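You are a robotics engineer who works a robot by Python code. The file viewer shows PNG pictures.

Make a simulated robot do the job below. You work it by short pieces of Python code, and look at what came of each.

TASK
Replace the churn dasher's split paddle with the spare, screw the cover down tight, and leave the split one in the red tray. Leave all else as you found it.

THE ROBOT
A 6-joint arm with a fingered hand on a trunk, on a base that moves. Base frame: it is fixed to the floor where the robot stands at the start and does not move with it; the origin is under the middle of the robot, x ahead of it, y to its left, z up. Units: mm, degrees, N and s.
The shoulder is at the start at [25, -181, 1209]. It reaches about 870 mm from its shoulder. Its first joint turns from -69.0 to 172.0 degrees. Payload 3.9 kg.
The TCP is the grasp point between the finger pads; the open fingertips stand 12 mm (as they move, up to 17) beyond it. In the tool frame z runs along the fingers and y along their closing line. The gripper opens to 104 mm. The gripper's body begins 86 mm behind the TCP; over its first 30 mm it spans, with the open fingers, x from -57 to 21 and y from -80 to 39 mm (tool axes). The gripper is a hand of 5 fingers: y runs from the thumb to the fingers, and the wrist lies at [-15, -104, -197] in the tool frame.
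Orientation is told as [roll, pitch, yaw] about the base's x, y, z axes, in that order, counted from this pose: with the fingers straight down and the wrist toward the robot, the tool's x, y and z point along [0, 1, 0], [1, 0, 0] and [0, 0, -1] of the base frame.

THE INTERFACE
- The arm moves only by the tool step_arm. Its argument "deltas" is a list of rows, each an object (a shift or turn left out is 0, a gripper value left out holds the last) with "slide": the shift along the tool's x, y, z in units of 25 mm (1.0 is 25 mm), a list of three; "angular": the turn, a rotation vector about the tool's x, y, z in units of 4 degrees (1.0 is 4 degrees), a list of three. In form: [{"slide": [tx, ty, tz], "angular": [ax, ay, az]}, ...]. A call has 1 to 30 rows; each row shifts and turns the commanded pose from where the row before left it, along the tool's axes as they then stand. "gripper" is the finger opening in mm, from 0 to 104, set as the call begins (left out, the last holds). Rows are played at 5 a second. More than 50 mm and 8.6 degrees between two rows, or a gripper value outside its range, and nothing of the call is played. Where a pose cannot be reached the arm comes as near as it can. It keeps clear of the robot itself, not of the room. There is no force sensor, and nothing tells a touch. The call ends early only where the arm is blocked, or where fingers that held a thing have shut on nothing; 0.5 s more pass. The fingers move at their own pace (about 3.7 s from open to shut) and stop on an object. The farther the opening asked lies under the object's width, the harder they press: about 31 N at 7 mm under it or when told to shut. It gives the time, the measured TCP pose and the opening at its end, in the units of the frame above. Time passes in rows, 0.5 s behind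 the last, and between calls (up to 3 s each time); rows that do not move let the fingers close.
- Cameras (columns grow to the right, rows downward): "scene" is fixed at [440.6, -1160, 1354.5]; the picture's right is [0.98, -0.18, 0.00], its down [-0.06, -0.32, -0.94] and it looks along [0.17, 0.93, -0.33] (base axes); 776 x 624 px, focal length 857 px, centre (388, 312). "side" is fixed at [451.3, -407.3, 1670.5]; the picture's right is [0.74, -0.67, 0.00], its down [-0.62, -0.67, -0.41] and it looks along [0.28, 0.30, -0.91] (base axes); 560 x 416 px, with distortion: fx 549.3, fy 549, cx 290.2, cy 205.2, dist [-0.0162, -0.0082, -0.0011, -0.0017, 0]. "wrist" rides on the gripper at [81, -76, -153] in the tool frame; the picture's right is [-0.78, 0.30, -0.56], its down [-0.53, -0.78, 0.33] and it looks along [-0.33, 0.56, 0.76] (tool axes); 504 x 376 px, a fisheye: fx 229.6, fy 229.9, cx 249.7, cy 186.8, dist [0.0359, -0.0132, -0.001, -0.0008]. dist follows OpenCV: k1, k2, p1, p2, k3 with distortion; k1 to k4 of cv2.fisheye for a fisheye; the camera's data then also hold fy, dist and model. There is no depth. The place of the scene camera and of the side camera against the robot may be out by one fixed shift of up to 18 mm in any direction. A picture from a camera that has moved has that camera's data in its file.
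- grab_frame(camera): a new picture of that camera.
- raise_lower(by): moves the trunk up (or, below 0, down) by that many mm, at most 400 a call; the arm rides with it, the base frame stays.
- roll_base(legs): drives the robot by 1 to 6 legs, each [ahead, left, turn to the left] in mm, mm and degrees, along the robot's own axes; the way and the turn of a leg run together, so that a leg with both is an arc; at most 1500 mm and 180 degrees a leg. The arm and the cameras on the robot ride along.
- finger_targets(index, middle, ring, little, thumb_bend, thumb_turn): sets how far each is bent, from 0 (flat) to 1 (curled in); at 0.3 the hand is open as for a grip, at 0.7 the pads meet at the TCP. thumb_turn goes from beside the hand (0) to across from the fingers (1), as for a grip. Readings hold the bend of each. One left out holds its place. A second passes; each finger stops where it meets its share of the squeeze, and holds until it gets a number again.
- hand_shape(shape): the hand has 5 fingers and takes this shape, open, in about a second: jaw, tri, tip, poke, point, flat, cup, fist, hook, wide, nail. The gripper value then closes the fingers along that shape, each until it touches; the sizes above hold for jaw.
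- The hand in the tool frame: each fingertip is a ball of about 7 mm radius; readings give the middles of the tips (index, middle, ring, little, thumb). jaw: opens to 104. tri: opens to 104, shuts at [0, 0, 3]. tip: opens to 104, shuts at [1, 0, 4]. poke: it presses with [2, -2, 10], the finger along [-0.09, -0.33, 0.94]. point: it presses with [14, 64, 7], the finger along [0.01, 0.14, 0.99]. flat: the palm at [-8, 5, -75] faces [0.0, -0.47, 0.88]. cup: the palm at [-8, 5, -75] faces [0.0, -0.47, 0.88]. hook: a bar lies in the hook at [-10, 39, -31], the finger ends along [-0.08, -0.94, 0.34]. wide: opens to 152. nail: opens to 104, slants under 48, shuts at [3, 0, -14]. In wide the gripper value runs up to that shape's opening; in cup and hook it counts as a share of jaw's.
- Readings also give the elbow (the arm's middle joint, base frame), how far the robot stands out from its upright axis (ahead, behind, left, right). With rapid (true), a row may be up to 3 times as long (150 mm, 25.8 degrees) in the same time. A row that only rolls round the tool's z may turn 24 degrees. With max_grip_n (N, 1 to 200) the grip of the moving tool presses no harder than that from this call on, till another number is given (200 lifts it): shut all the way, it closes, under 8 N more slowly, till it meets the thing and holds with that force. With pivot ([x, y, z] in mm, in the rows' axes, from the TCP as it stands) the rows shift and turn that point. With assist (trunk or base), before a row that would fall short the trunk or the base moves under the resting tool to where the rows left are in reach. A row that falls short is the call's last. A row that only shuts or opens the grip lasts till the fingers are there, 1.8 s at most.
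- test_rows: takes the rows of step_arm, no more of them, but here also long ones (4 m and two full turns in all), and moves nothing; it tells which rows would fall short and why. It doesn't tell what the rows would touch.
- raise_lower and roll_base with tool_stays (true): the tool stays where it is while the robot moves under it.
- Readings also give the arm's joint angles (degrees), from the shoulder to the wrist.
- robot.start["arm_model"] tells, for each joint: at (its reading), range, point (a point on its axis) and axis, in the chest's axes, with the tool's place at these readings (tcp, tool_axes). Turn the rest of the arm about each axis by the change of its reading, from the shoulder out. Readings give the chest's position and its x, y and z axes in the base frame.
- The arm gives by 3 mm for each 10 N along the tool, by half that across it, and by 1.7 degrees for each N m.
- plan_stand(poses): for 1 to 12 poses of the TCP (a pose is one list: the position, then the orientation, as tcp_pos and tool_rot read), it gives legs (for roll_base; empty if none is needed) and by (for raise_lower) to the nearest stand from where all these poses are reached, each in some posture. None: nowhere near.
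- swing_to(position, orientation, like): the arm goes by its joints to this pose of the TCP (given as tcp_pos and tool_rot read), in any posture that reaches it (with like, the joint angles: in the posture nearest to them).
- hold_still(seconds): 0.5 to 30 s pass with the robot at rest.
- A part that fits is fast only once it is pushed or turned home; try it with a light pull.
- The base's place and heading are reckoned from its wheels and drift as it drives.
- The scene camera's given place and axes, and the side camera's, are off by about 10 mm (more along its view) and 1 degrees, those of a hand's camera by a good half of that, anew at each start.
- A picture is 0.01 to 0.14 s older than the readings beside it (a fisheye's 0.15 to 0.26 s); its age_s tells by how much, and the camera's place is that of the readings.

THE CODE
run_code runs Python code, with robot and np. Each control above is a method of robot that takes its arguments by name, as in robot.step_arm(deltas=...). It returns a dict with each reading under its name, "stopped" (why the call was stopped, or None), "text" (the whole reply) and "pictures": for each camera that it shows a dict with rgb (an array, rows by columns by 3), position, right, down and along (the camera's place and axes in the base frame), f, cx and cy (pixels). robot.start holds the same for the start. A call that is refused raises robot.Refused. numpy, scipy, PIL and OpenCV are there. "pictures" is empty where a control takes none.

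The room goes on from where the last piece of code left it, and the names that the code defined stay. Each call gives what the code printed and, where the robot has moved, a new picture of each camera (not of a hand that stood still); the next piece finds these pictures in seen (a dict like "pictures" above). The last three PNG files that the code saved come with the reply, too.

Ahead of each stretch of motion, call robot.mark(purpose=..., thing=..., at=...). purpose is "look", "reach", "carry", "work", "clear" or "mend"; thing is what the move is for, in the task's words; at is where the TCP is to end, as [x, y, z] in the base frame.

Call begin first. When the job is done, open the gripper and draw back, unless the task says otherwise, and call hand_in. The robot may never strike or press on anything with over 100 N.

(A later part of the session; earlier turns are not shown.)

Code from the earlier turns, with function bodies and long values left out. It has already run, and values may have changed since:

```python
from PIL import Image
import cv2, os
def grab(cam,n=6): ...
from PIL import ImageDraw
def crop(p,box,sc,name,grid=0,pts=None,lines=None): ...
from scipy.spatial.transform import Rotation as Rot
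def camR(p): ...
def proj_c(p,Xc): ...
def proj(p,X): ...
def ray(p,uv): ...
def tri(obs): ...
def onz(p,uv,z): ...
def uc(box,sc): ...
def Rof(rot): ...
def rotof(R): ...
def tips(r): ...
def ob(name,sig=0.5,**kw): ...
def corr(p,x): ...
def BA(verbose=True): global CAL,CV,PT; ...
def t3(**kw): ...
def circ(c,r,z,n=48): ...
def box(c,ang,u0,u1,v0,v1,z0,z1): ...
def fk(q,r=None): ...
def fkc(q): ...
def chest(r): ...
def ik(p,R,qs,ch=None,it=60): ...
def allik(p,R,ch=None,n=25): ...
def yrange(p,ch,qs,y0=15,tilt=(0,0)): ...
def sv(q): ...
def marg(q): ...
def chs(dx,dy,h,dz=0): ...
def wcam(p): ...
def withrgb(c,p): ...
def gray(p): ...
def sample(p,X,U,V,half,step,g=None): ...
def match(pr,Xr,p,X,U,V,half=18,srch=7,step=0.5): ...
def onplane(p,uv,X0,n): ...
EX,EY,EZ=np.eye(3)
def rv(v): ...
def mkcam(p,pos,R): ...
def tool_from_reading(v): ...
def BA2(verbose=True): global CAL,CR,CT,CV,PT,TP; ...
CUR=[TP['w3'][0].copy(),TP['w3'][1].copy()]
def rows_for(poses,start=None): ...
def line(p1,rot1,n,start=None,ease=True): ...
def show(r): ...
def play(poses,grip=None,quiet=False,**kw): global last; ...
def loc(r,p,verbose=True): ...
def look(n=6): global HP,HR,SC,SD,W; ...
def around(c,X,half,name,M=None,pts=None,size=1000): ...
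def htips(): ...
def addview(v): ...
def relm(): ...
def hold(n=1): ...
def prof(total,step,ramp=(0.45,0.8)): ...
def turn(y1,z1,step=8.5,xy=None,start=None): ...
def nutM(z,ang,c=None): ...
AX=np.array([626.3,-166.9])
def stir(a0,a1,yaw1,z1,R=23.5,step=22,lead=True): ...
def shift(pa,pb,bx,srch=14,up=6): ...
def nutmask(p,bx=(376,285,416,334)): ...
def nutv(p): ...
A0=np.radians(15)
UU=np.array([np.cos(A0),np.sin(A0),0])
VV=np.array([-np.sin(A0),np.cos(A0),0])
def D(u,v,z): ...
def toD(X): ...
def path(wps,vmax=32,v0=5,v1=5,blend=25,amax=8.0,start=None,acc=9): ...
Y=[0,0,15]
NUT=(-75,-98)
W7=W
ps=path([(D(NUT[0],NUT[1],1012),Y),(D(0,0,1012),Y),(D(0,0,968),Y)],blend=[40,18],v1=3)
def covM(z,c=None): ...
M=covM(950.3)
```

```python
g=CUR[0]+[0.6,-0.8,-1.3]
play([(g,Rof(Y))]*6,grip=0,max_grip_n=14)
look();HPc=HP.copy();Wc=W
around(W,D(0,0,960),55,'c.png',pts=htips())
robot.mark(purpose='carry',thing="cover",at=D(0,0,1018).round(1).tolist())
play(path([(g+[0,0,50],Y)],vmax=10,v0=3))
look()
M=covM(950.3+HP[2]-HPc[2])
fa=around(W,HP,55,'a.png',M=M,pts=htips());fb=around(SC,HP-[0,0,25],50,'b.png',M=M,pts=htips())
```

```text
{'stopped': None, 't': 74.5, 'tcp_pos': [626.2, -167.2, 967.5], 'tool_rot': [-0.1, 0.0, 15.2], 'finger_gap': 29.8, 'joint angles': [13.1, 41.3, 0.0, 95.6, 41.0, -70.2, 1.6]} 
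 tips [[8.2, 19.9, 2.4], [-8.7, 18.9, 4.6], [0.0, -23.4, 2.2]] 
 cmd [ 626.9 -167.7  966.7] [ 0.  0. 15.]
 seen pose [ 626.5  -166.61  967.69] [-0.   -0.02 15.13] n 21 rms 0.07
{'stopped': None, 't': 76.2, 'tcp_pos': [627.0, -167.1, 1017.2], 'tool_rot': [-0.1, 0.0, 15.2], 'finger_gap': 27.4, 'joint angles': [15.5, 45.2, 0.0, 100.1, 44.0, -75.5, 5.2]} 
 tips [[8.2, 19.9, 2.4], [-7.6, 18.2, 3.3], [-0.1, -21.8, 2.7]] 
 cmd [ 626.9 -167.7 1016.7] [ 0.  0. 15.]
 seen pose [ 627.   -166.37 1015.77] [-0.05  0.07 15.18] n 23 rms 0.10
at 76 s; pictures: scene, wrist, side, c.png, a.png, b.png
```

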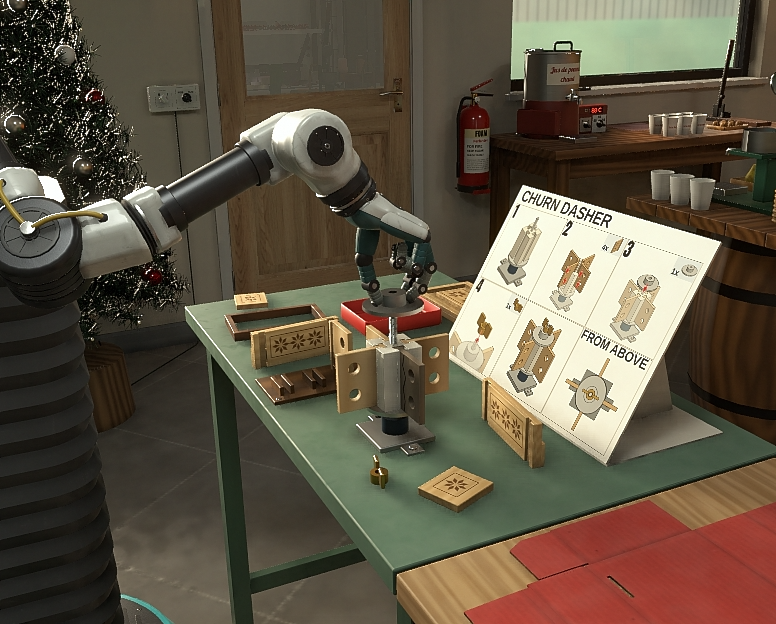

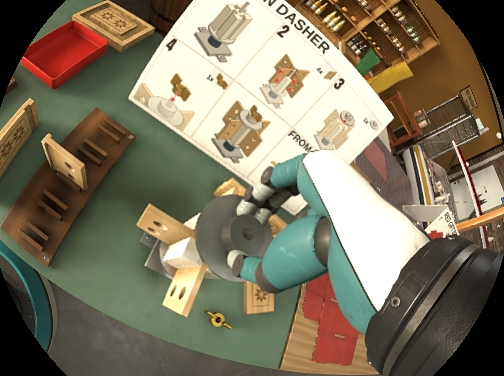

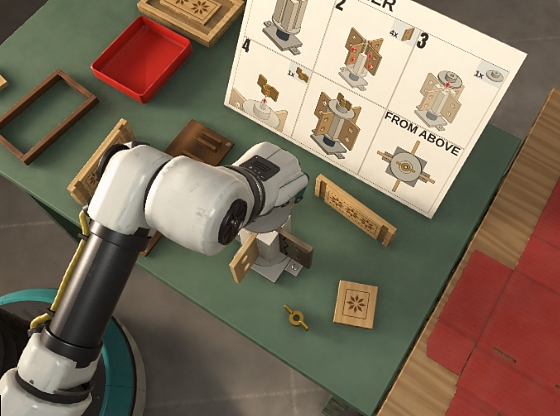

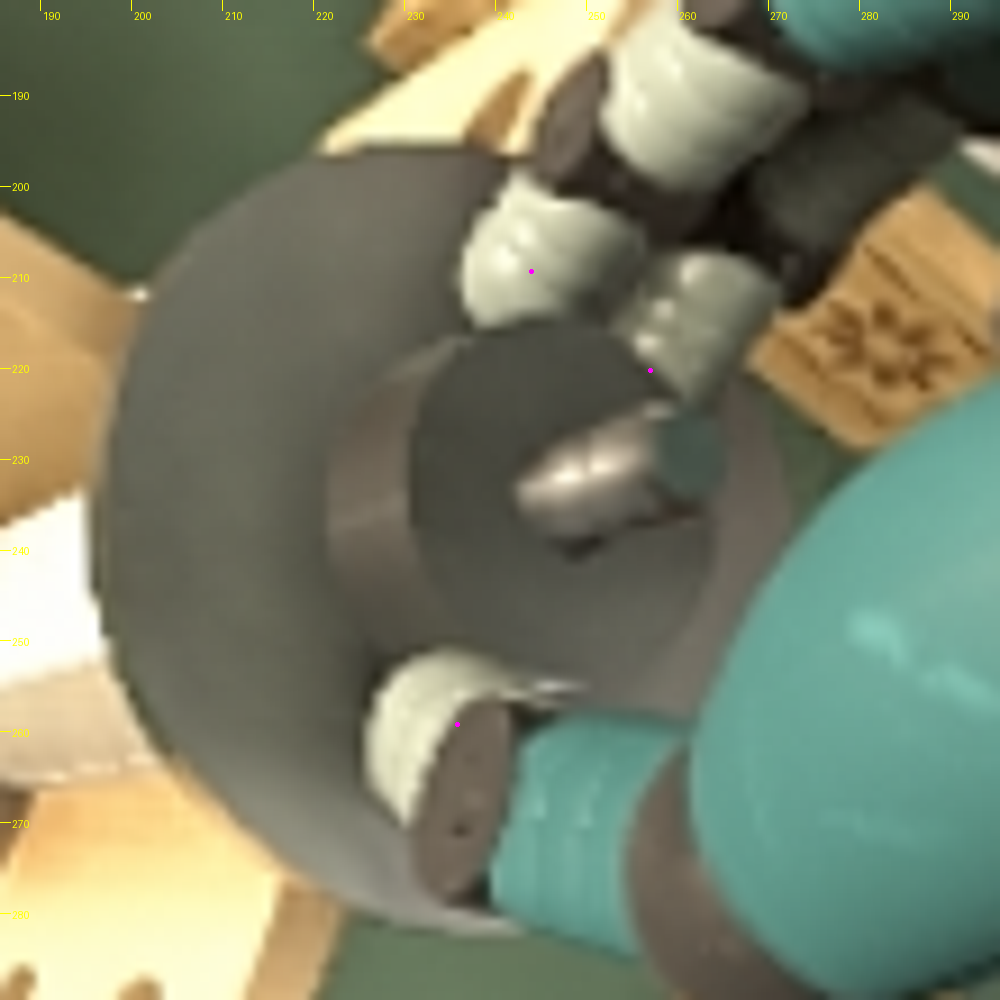

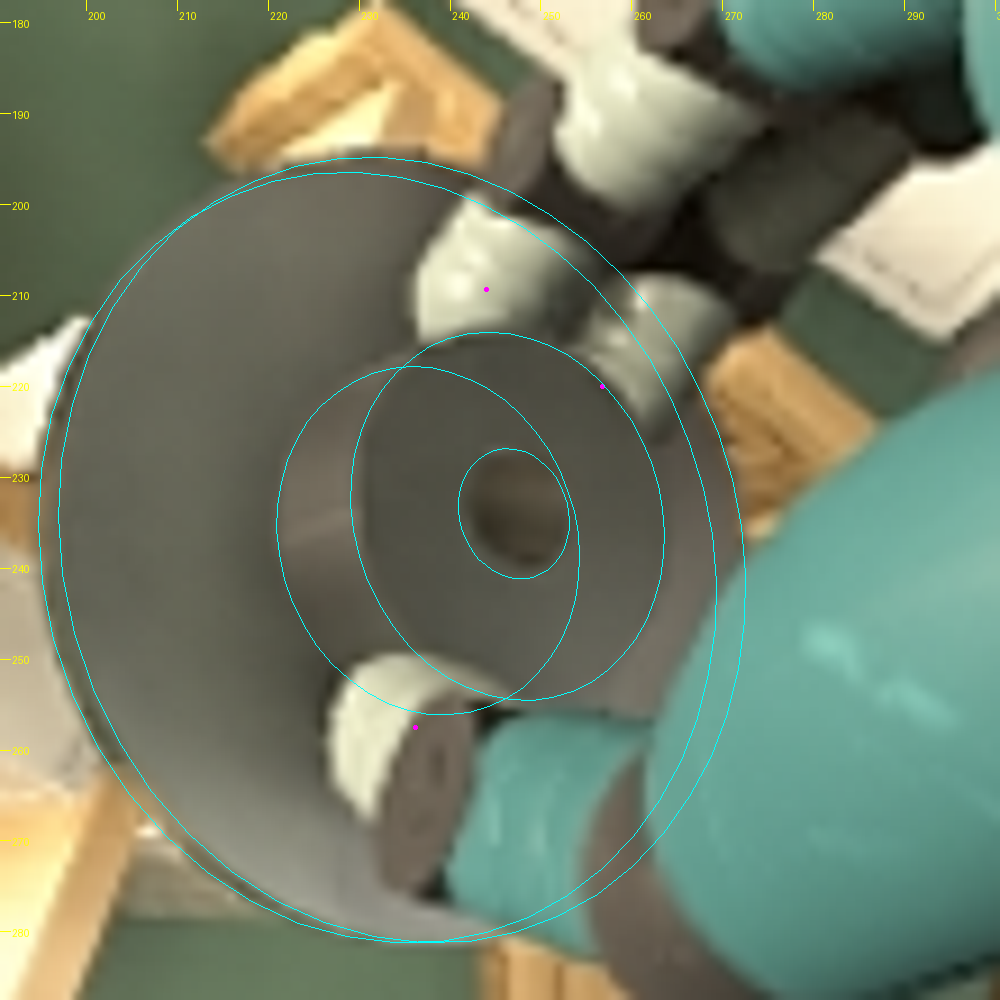

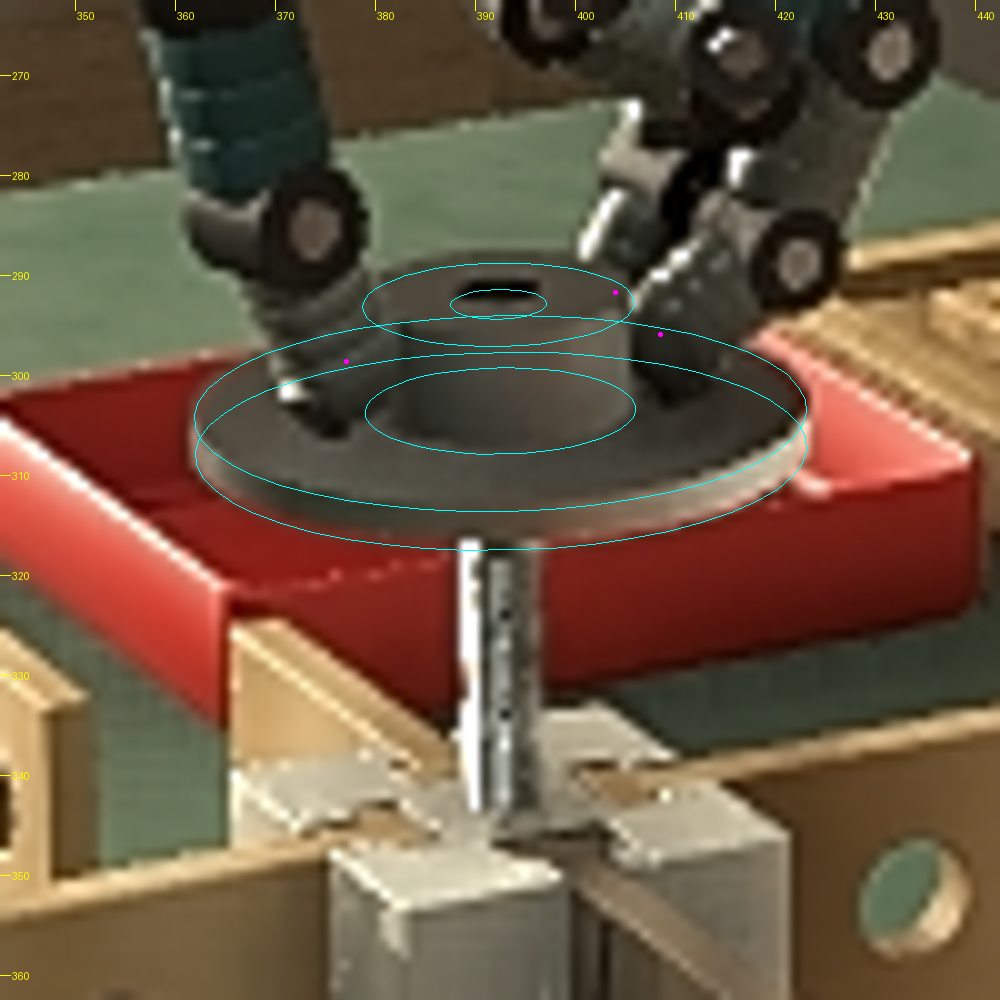

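```python
COV=(-72,109);Wc2=W;SCc2=SC;HPc2=HP.copy()
robot.mark(purpose='carry',thing="cover",at=D(*COV,837).round(1).tolist())
ps=path([(D(*COV,1022),Y),(D(*COV,837.3),Y)],blend=45,v1=2.5)
play(ps)
look()
M=covM(820.6,HP[:2])
fb=around(SC,HP-[0,0,5],50,'a.png',M=M,pts=htips())
fs=around(SC,D(0,0,950),35,'b.png');fd=around(SD,D(0,0,950),35,'c.png');SCo=SC;SDo=SD
```

```text
{'stopped': None, 't': 79.1, 'tcp_pos': [528.6, -80.0, 837.6], 'tool_rot': [-0.1, 0.0, 15.3], 'finger_gap': 27.4, 'joint angles': [-5.4, 22.7, 0.0, 103.1, 20.5, -59.6, 3.2]} 
 tips [[8.2, 19.9, 2.4], [-7.6, 18.2, 3.3], [-0.1, -21.8, 2.7]] 
 cmd [528.54 -80.25 837.3 ] [ 0.  0. 15.]
 seen pose [528.9  -79.48 837.46] [ 0.01 -0.03 15.12] n 18 rms 0.09
at 79 s; pictures: scene, wrist, side, a.png, b.png, c.png
```

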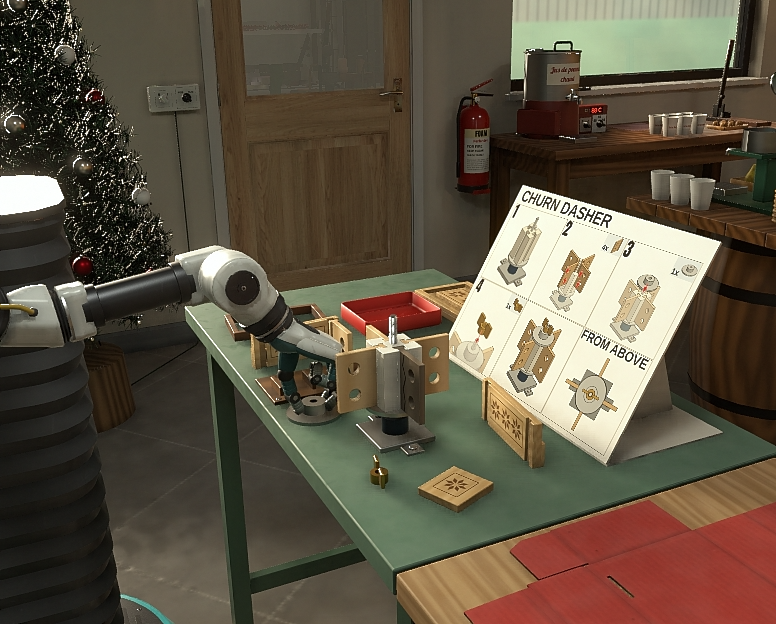

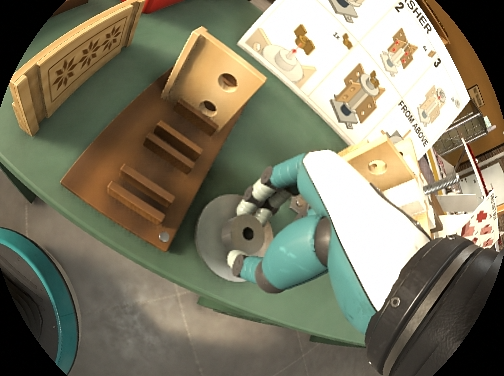

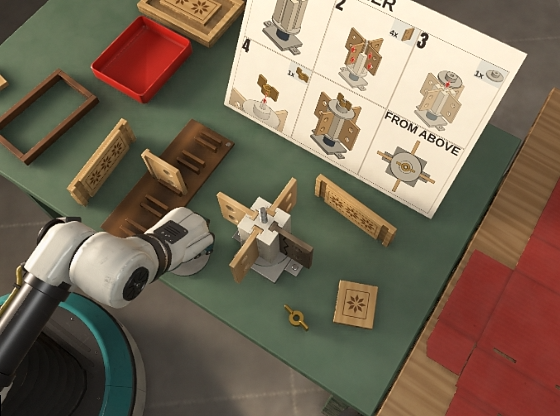

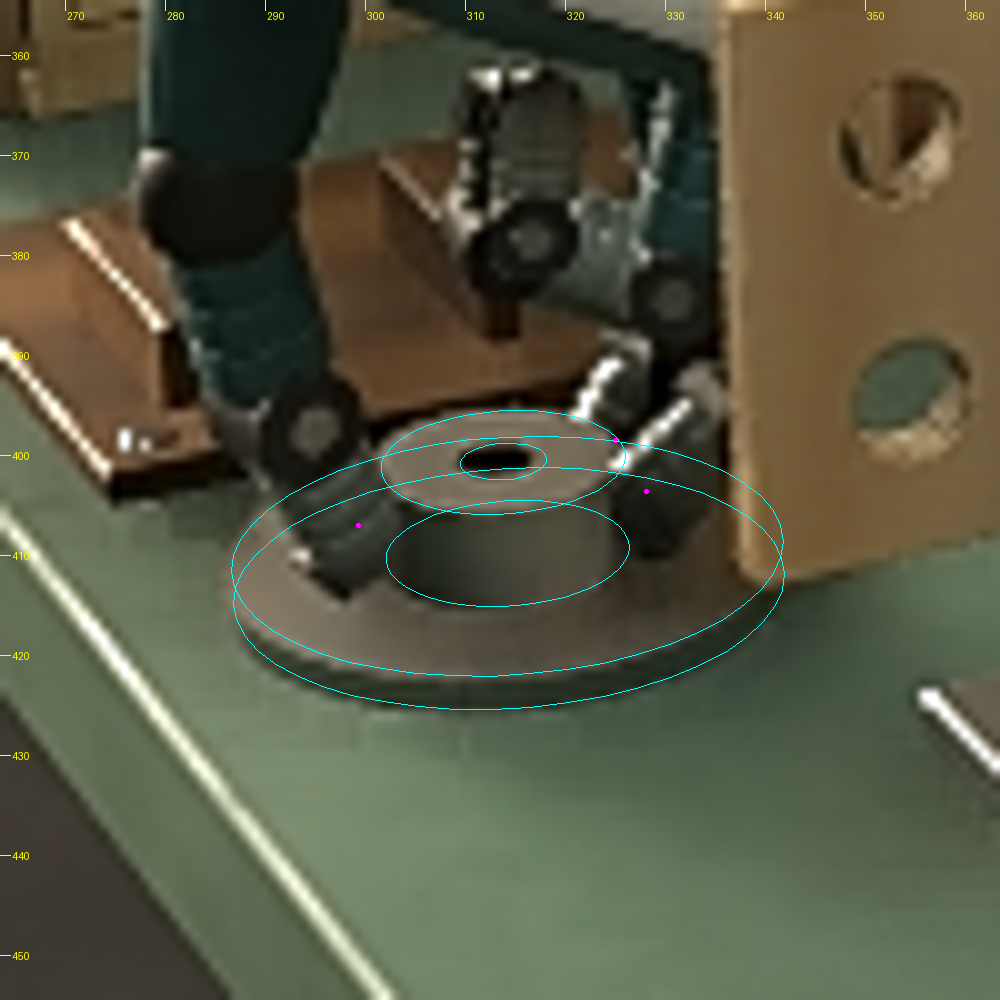

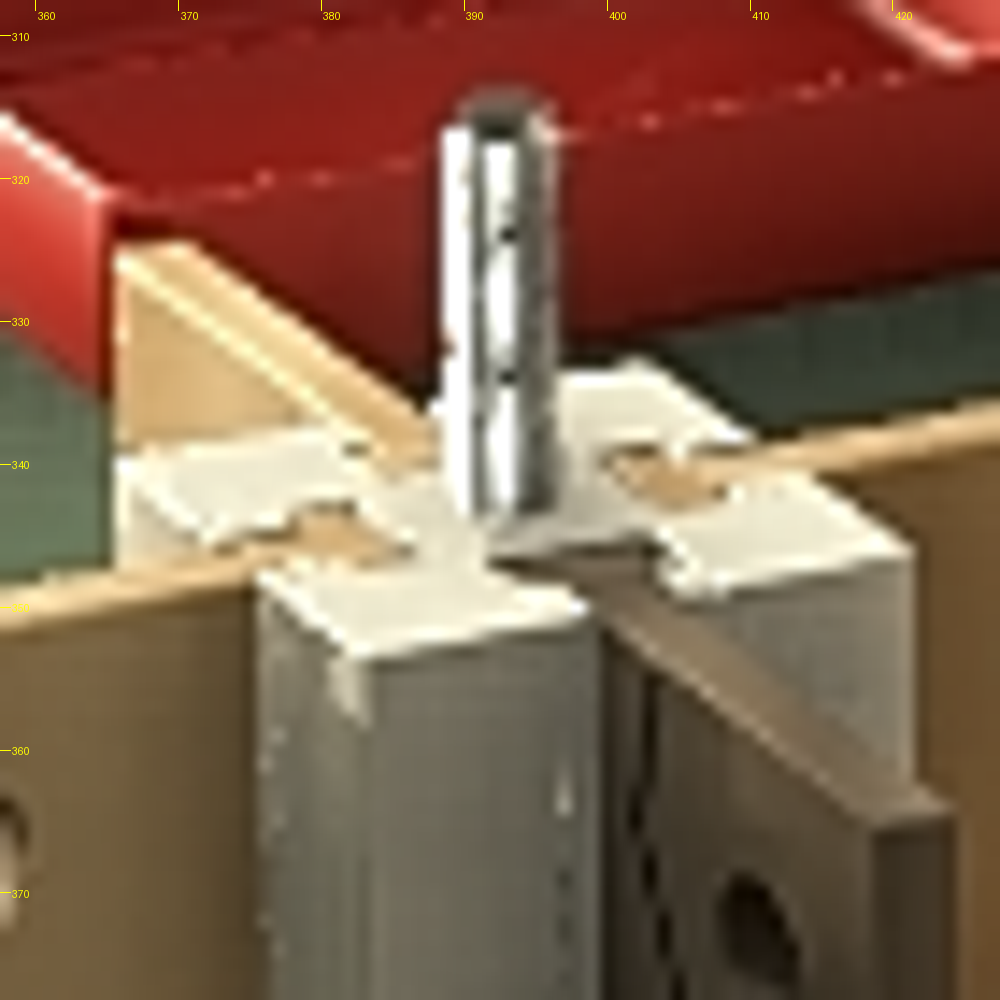

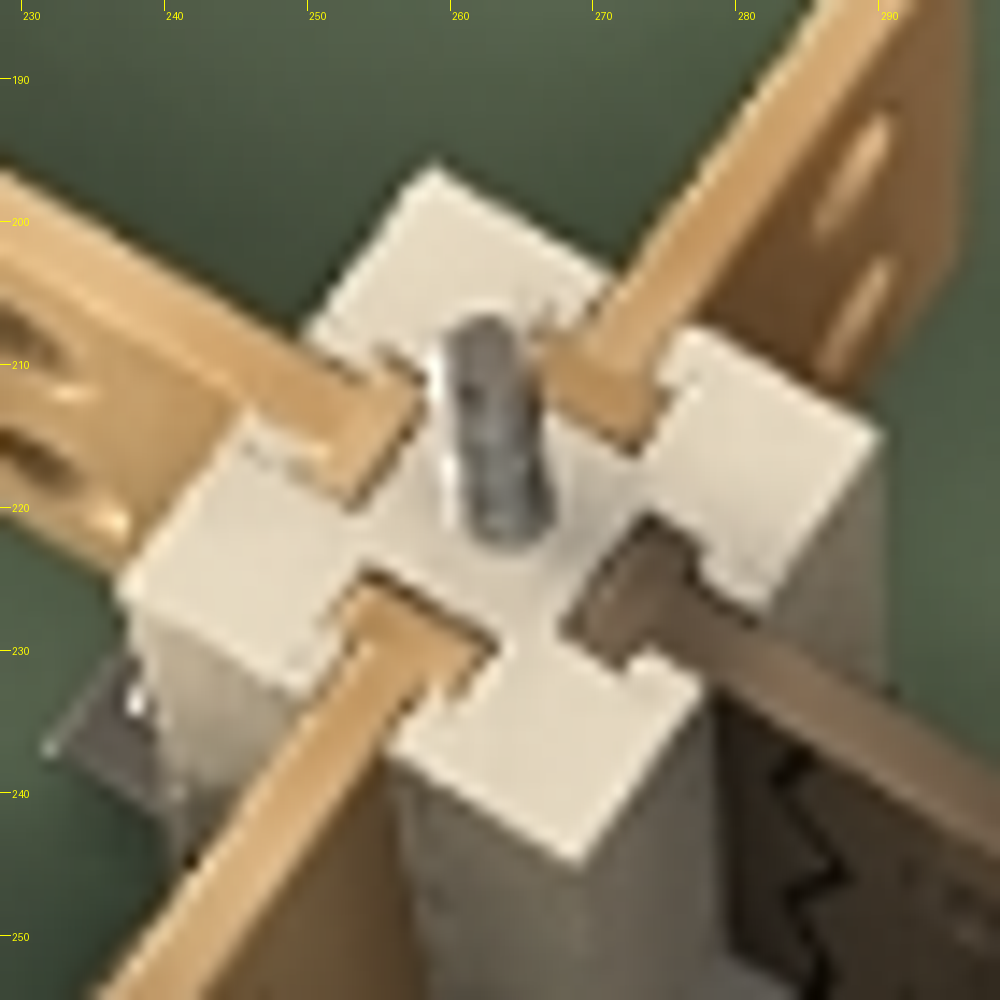

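```python
addview('w8');W8=W;HPcov=HP.copy();CURcov=CUR[0].copy()
robot.mark(purpose='clear',thing="cover",at=CUR[0].round(1).tolist())
play(hold(),grip=44)
def rect(c,X,U,V,hu,hv,sc,name=None,grid=5):
    a=np.arange(-hu,hu,1/sc)+.5/sc;b=np.arange(-hv,hv,1/sc)+.5/sc;A,B=np.meshgrid(a,b)
    uv=proj(c,X+A.reshape(-1,1)*U+B.reshape(-1,1)*V).astype(np.float32)
    im=Image.fromarray(cv2.remap(c['rgb'],uv[:,0].reshape(A.shape),uv[:,1].reshape(A.shape),cv2.INTER_CUBIC));d_=ImageDraw.Draw(im)
    for x in range(-(hu//grid)*grid,hu,grid):
        d_.text(((x+hu)*sc,0),str(x),fill=(255,255,0))
        for y in range(-(hv//grid)*grid,hv,grid): d_.ellipse([(x+hu)*sc-1,(y+hv)*sc-1,(x+hu)*sc+1,(y+hv)*sc+1],fill=(0,0,255))
    for y in range(-(hv//grid)*grid,hv,grid): d_.text((0,(y+hv)*sc),str(y),fill=(255,255,0))
    if name: im.save(name)
    return im
rect(SDo,D(0,-25,950),-VV,-UU,65,40,10,'a.png')
crop(W8,(150,15,280,145),9,'b.png',10)
crop(W7,(110,0,360,180),5,'c.png',10)
```

```text
{'stopped': None, 't': 80.4, 'tcp_pos': [528.3, -80.1, 837.4], 'tool_rot': [-0.1, -0.1, 15.2], 'finger_gap': 47.0, 'joint angles': [-5.5, 22.7, 0.0, 103.1, 20.5, -59.5, 3.3]} 
 tips [[8.2, 32.2, 4.2], [-8.5, 27.1, 4.1], [0.0, -30.8, 3.4]] 
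 cmd [528.54 -80.25 837.3 ] [ 0.  0. 15.]
at 80 s; pictures: scene, wrist, side, a.png, b.png, c.png
```

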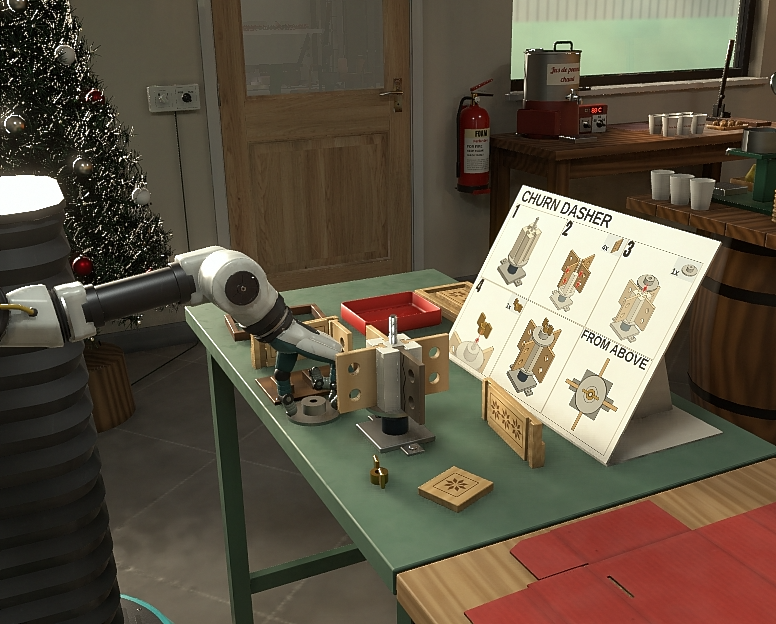

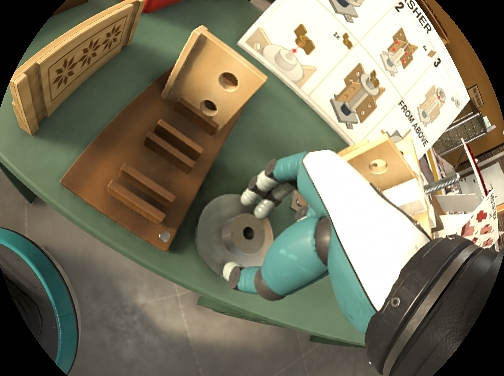

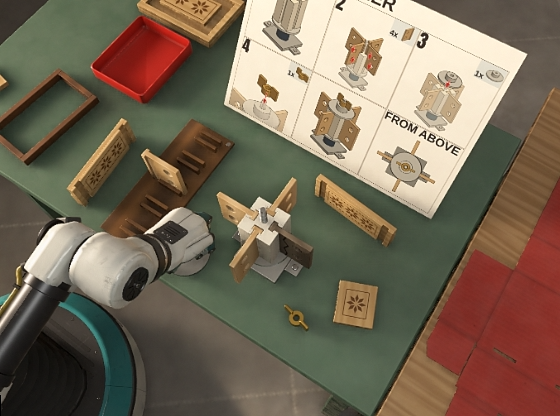

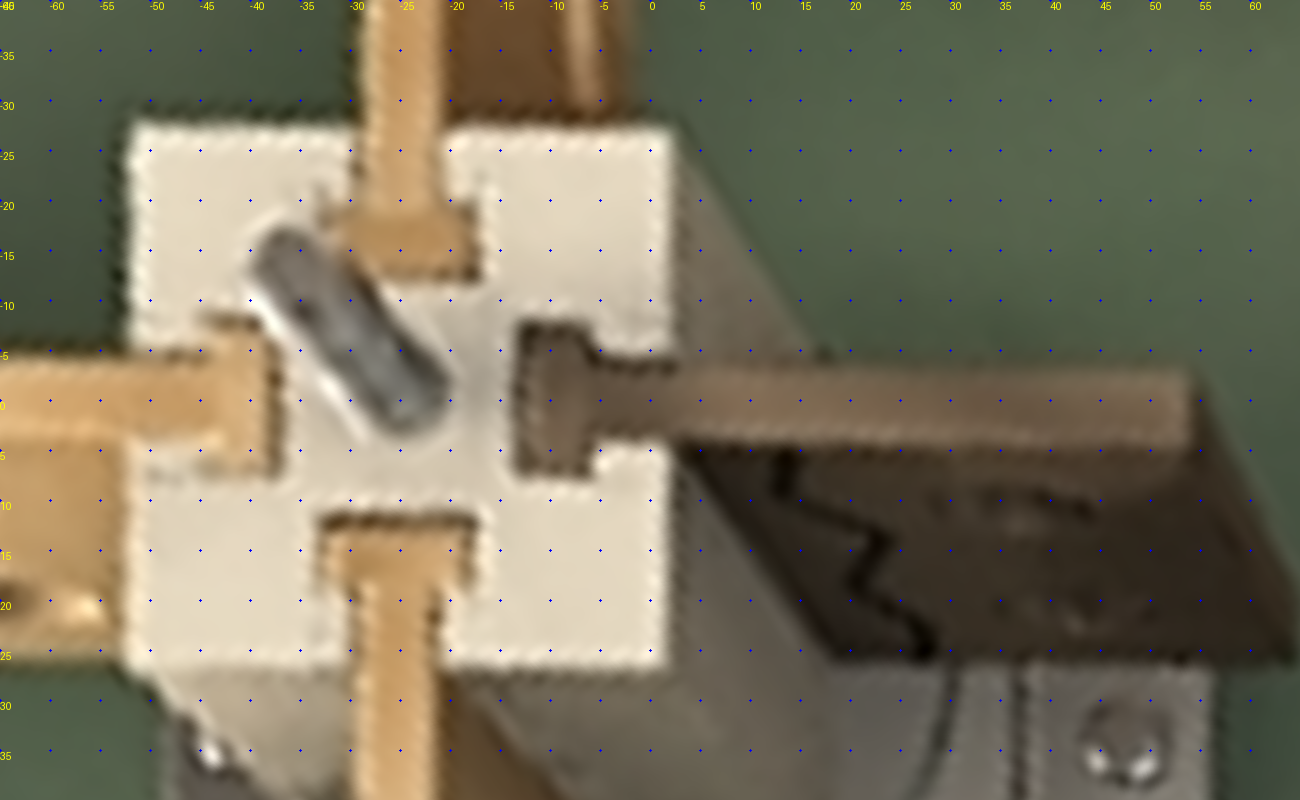

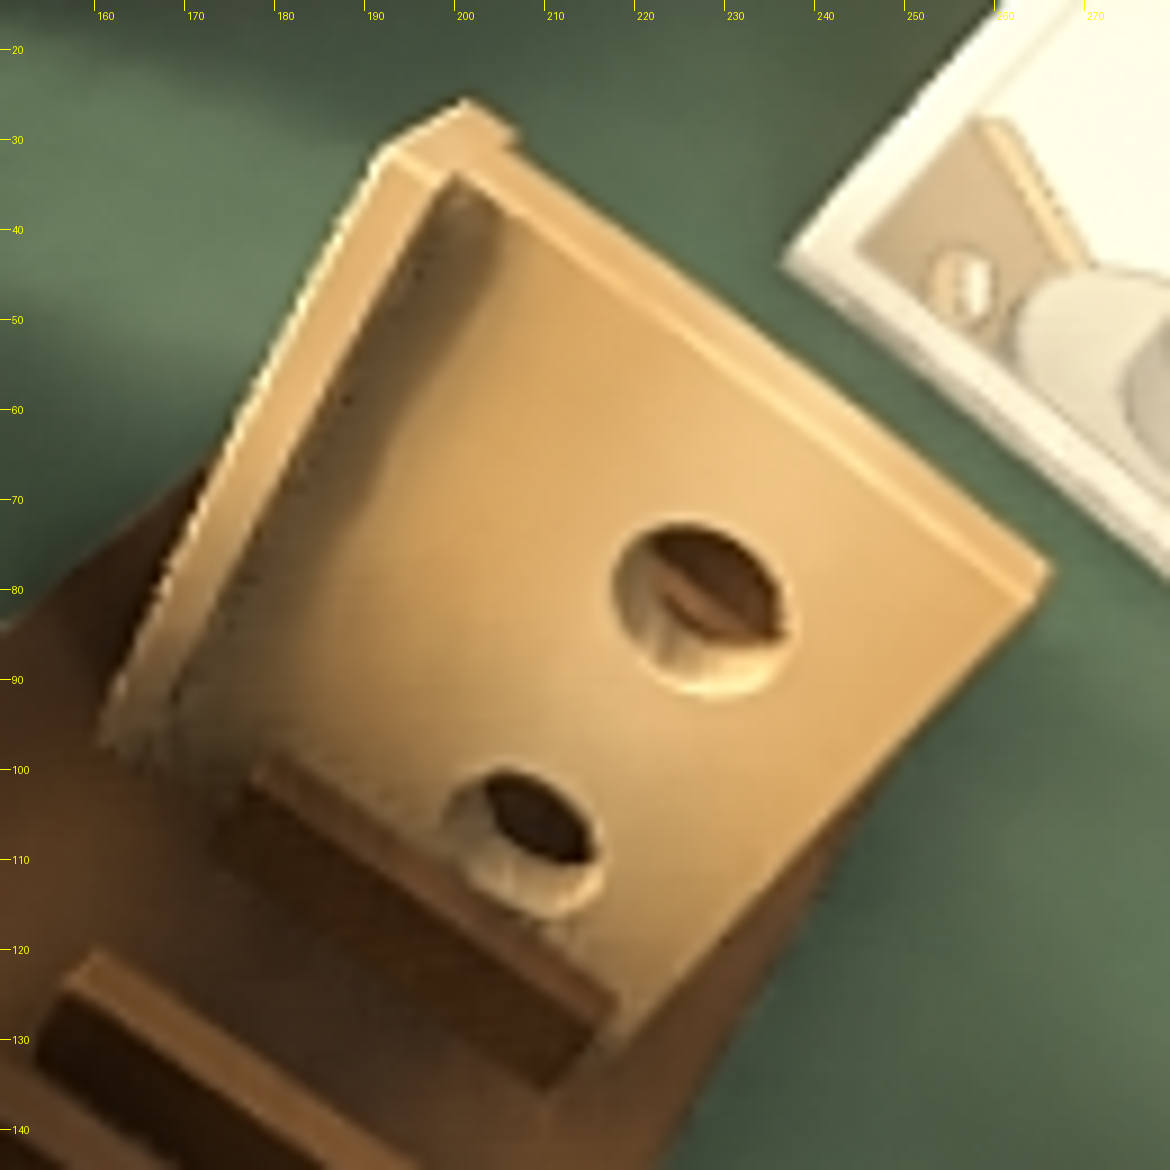

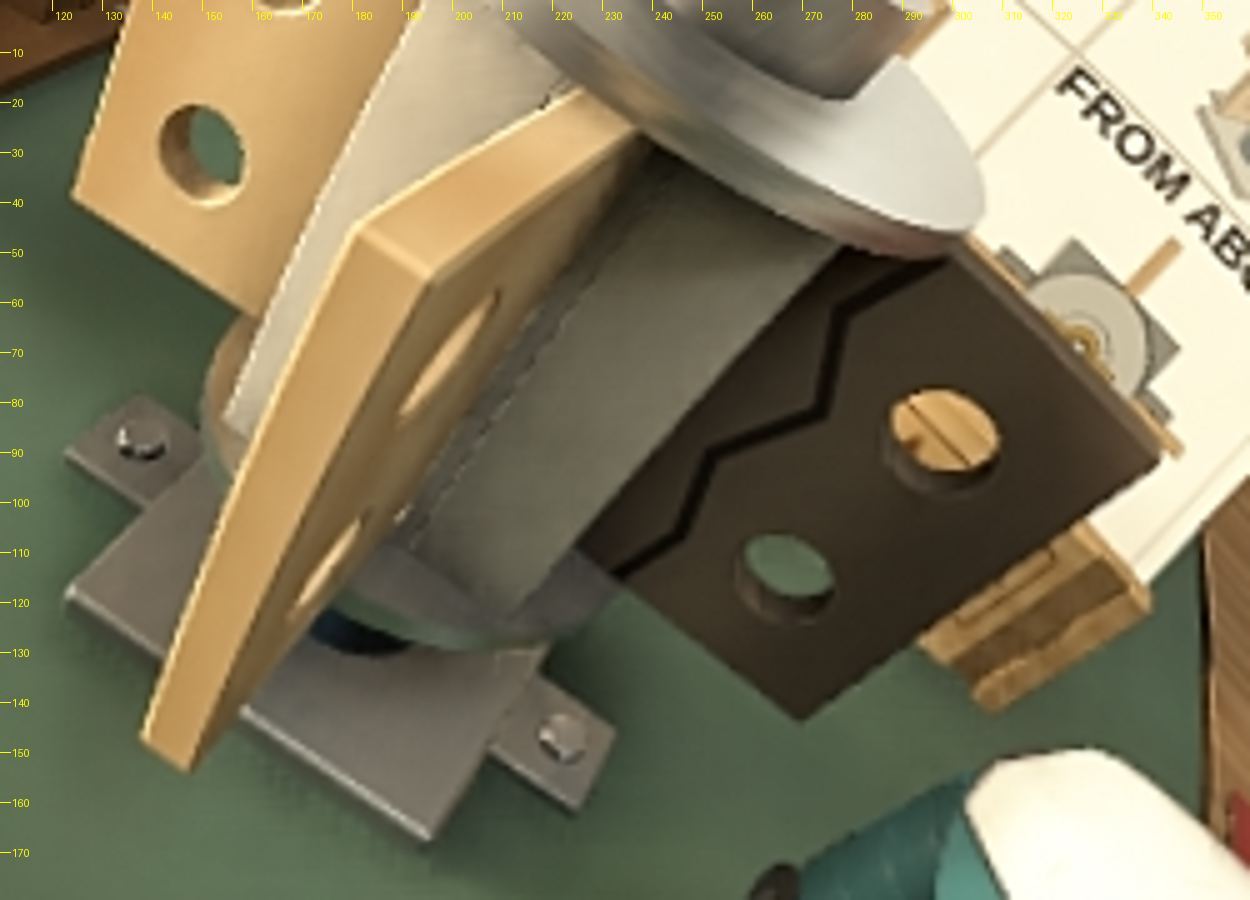

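```python
def padM(o,R):
    """paddle edges; o = root end, bottom, mid-thickness; R columns: thickness(u), toward root(v), up"""
    q=[(-7,0),(7,0),(7,-6),(4,-6),(4,-66.3),(-4,-66.3),(-4,-6),(-7,-6),(-7,0)]
    L=[np.array([(a,b,z) for a,b in q]) for z in(0,80)]+[np.array([(a,b,0),(a,b,80)]) for a,b in q[:-1]]
    t=np.linspace(0,2*np.pi,25)
    L+=[np.c_[np.full(25,-4),-43+8*np.cos(t),z+8*np.sin(t)] for z in(22,58)]
    def dens(l): return np.vstack([np.linspace(l[i],l[i+1],6) for i in range(len(l)-1)])
    return [o+dens(l)@R.T for l in L]
RD0=np.c_[UU,VV,EZ]
robot.mark(purpose='reach',thing="split paddle",at=D(0,-47,945.5).round(1).tolist())
ps=path([(D(*COV,1018),Y),(D(0,-47,1018),Y),(D(0,-47,945.5),Y)],blend=[45,25],v1=3)
n1=3
play(ps[:n1],quiet=True) if False else None
play(ps,grip=38)
look()
M=padM(D(0,-12.3,869.5),RD0)
fa=around(W,D(0,-35,940),55,'a.png',M=M,pts=htips());fb=around(SC,D(0,-35,930),60,'b.png',M=M,pts=htips())
rect(W,D(0,-25,950),-VV,-UU,65,40,10,'c.png')
```

```text
{'stopped': None, 't': 84.0, 'tcp_pos': [639.8, -213.4, 943.9], 'tool_rot': [-0.1, 0.0, 15.3], 'finger_gap': 38.6, 'joint angles': [15.1, 43.6, 0.0, 85.3, 46.2, -64.7, -6.0]} 
 tips [[9.7, 26.4, 3.7], [-8.7, 26.2, 4.1], [0.3, -26.9, 2.5]] 
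 cmd [ 638.46 -212.3   945.5 ] [ 0.  0. 15.]
 seen pose [ 639.07 -212.4   946.32] [ 0.07 -0.13 15.29] n 16 rms 0.06
at 84 s; pictures: scene, wrist, side, a.png, b.png, c.png
```

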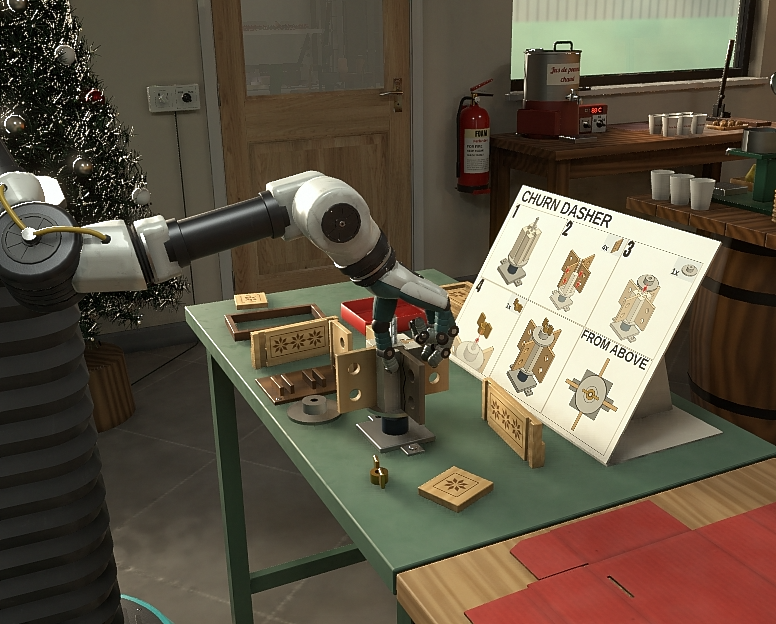

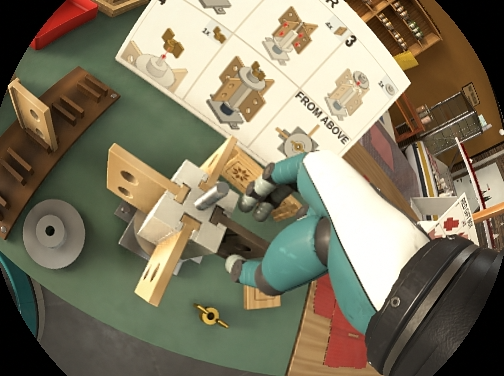

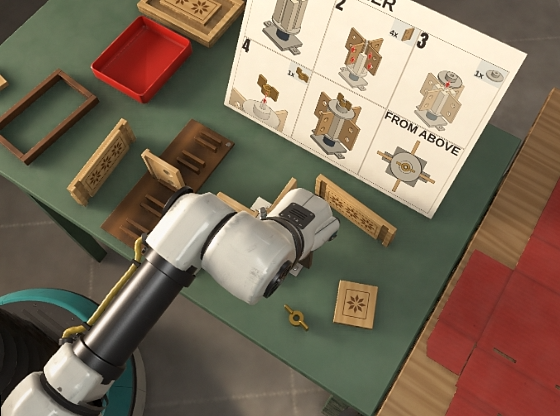

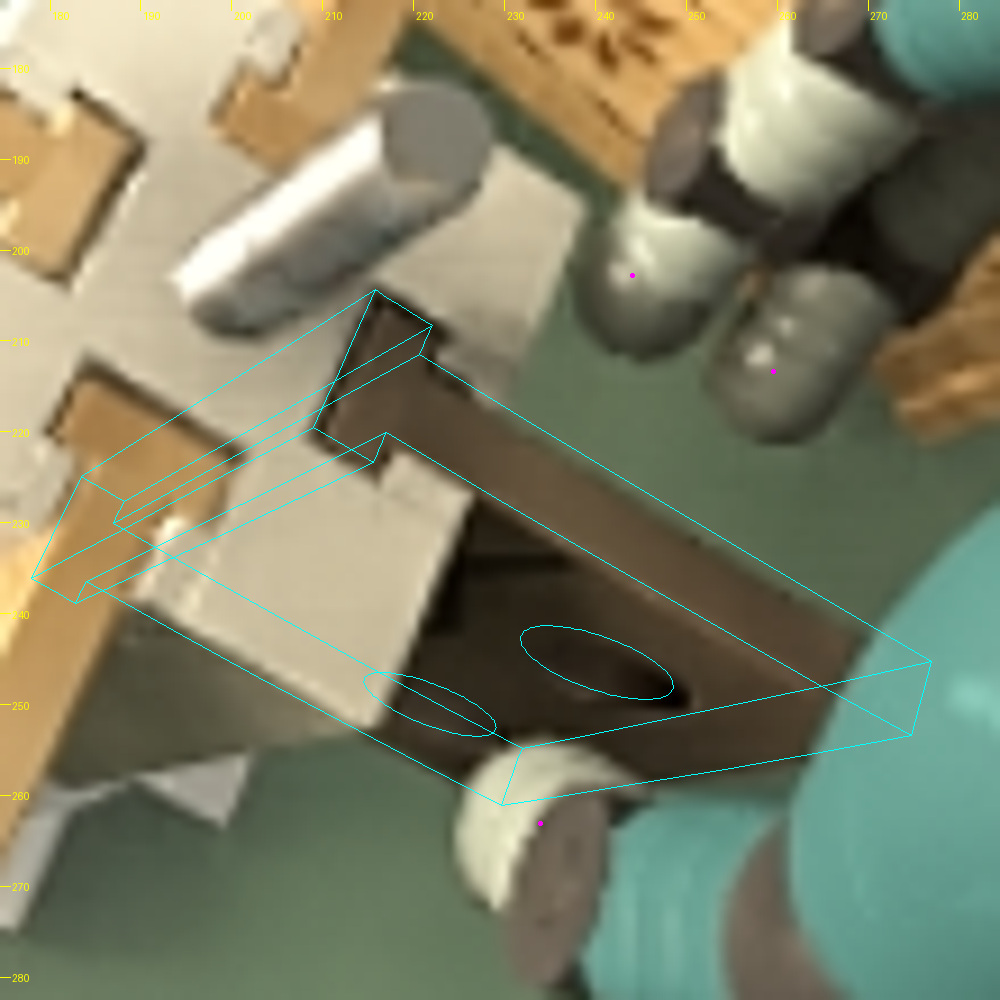

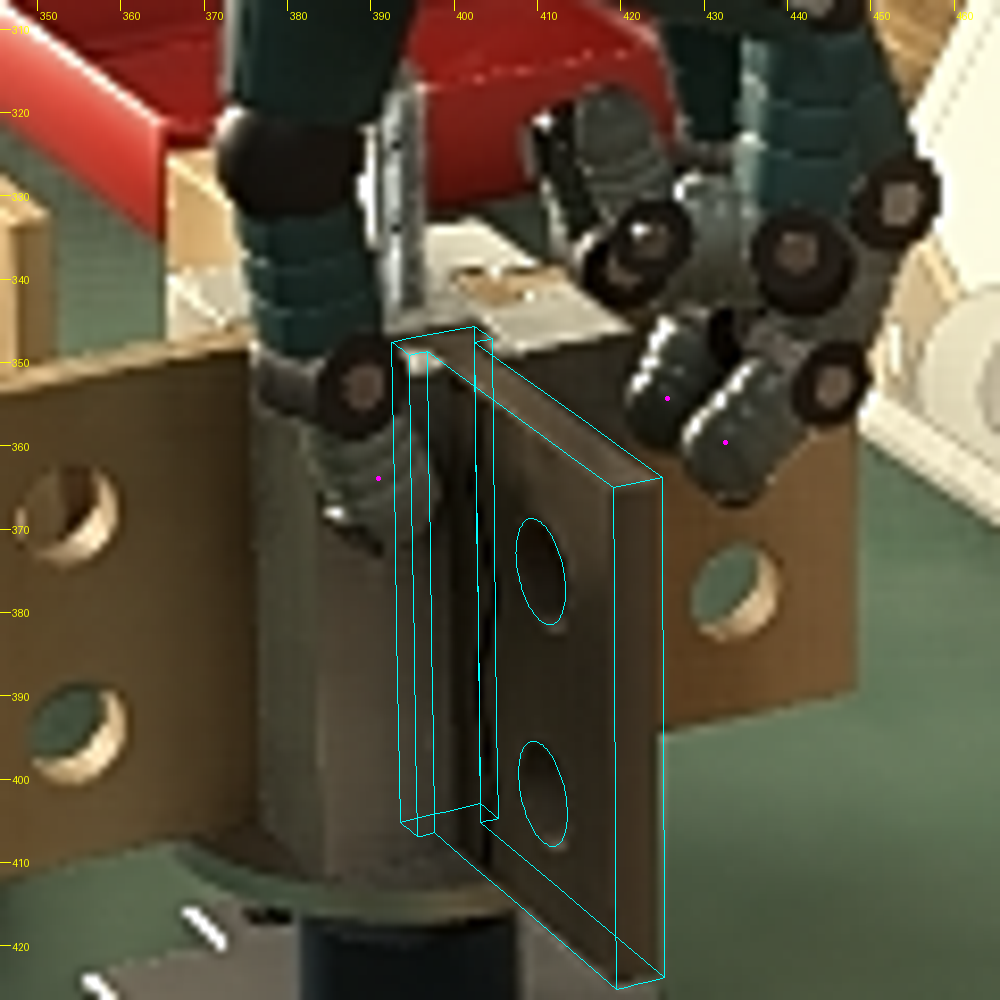

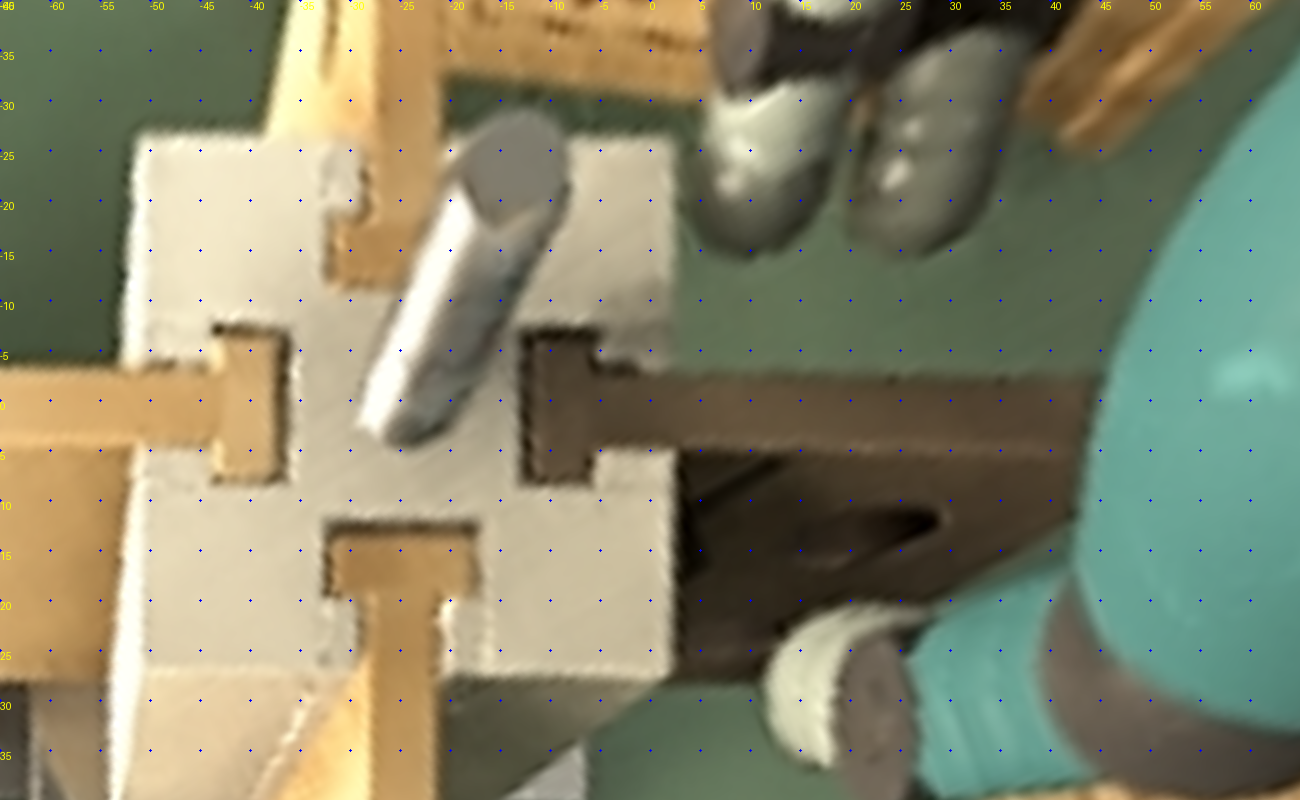

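```python
addview('w9');W9=W;SC9=SC
g=CUR[0]-0.9*UU+[0,0,-1.0]
play([(g,Rof([0,0,14.8]))]*7,grip=0,max_grip_n=18)
look();HPp=HP.copy();HRp=HR.copy();Wp=W
around(W,D(0,-35,940),55,'c.png',M=M,pts=htips())
robot.mark(purpose='work',thing="split paddle (draw it out)",at=(g+[0,0,90]).round(1).tolist())
play(path([(g+[0,0,45],[0,0,14.8])],vmax=10,v0=3,v1=6))
look();Wp2=W;SCp2=SC;HPp2=HP.copy()
M=padM(D(0,-12.3,869.5+HP[2]-HPp[2]),RD0)
fa=around(W,D(0,-35,970),55,'a.png',M=M,pts=htips());fb=around(SC,D(0,-35,960),60,'b.png',M=M,pts=htips())
```

```text
{'stopped': None, 't': 85.9, 'tcp_pos': [639.4, -213.1, 943.0], 'tool_rot': [-0.1, 0.0, 15.2], 'finger_gap': 3.6, 'joint angles': [14.8, 43.6, 0.0, 85.5, 46.1, -64.5, -5.8]} 
 tips [[8.3, 6.9, 2.3], [-8.9, 7.7, 4.2], [-0.9, -13.5, 2.8]] 
 cmd [ 637.6  -212.53  944.5 ] [ 0.   0.  14.8]
 seen pose [ 638.92 -211.66  944.06] [-0.03 -0.08 15.19] n 18 rms 0.07
{'stopped': None, 't': 87.5, 'tcp_pos': [638.1, -213.4, 987.5], 'tool_rot': [-0.2, -0.1, 15.2], 'finger_gap': 2.3, 'joint angles': [15.2, 47.8, 0.0, 90.7, 48.6, -68.5, -1.8]} 
 tips [[8.2, 6.8, 3.7], [-7.2, 5.5, 4.2], [-0.4, -11.0, 3.3]] 
 cmd [ 637.6  -212.53  989.5 ] [ 0.   0.  14.8]
 seen pose [ 637.9  -212.11  986.87] [-0.06 -0.04 15.19] n 18 rms 0.07
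at 87 s; pictures: scene, wrist, side, c.png, a.png, b.png
```

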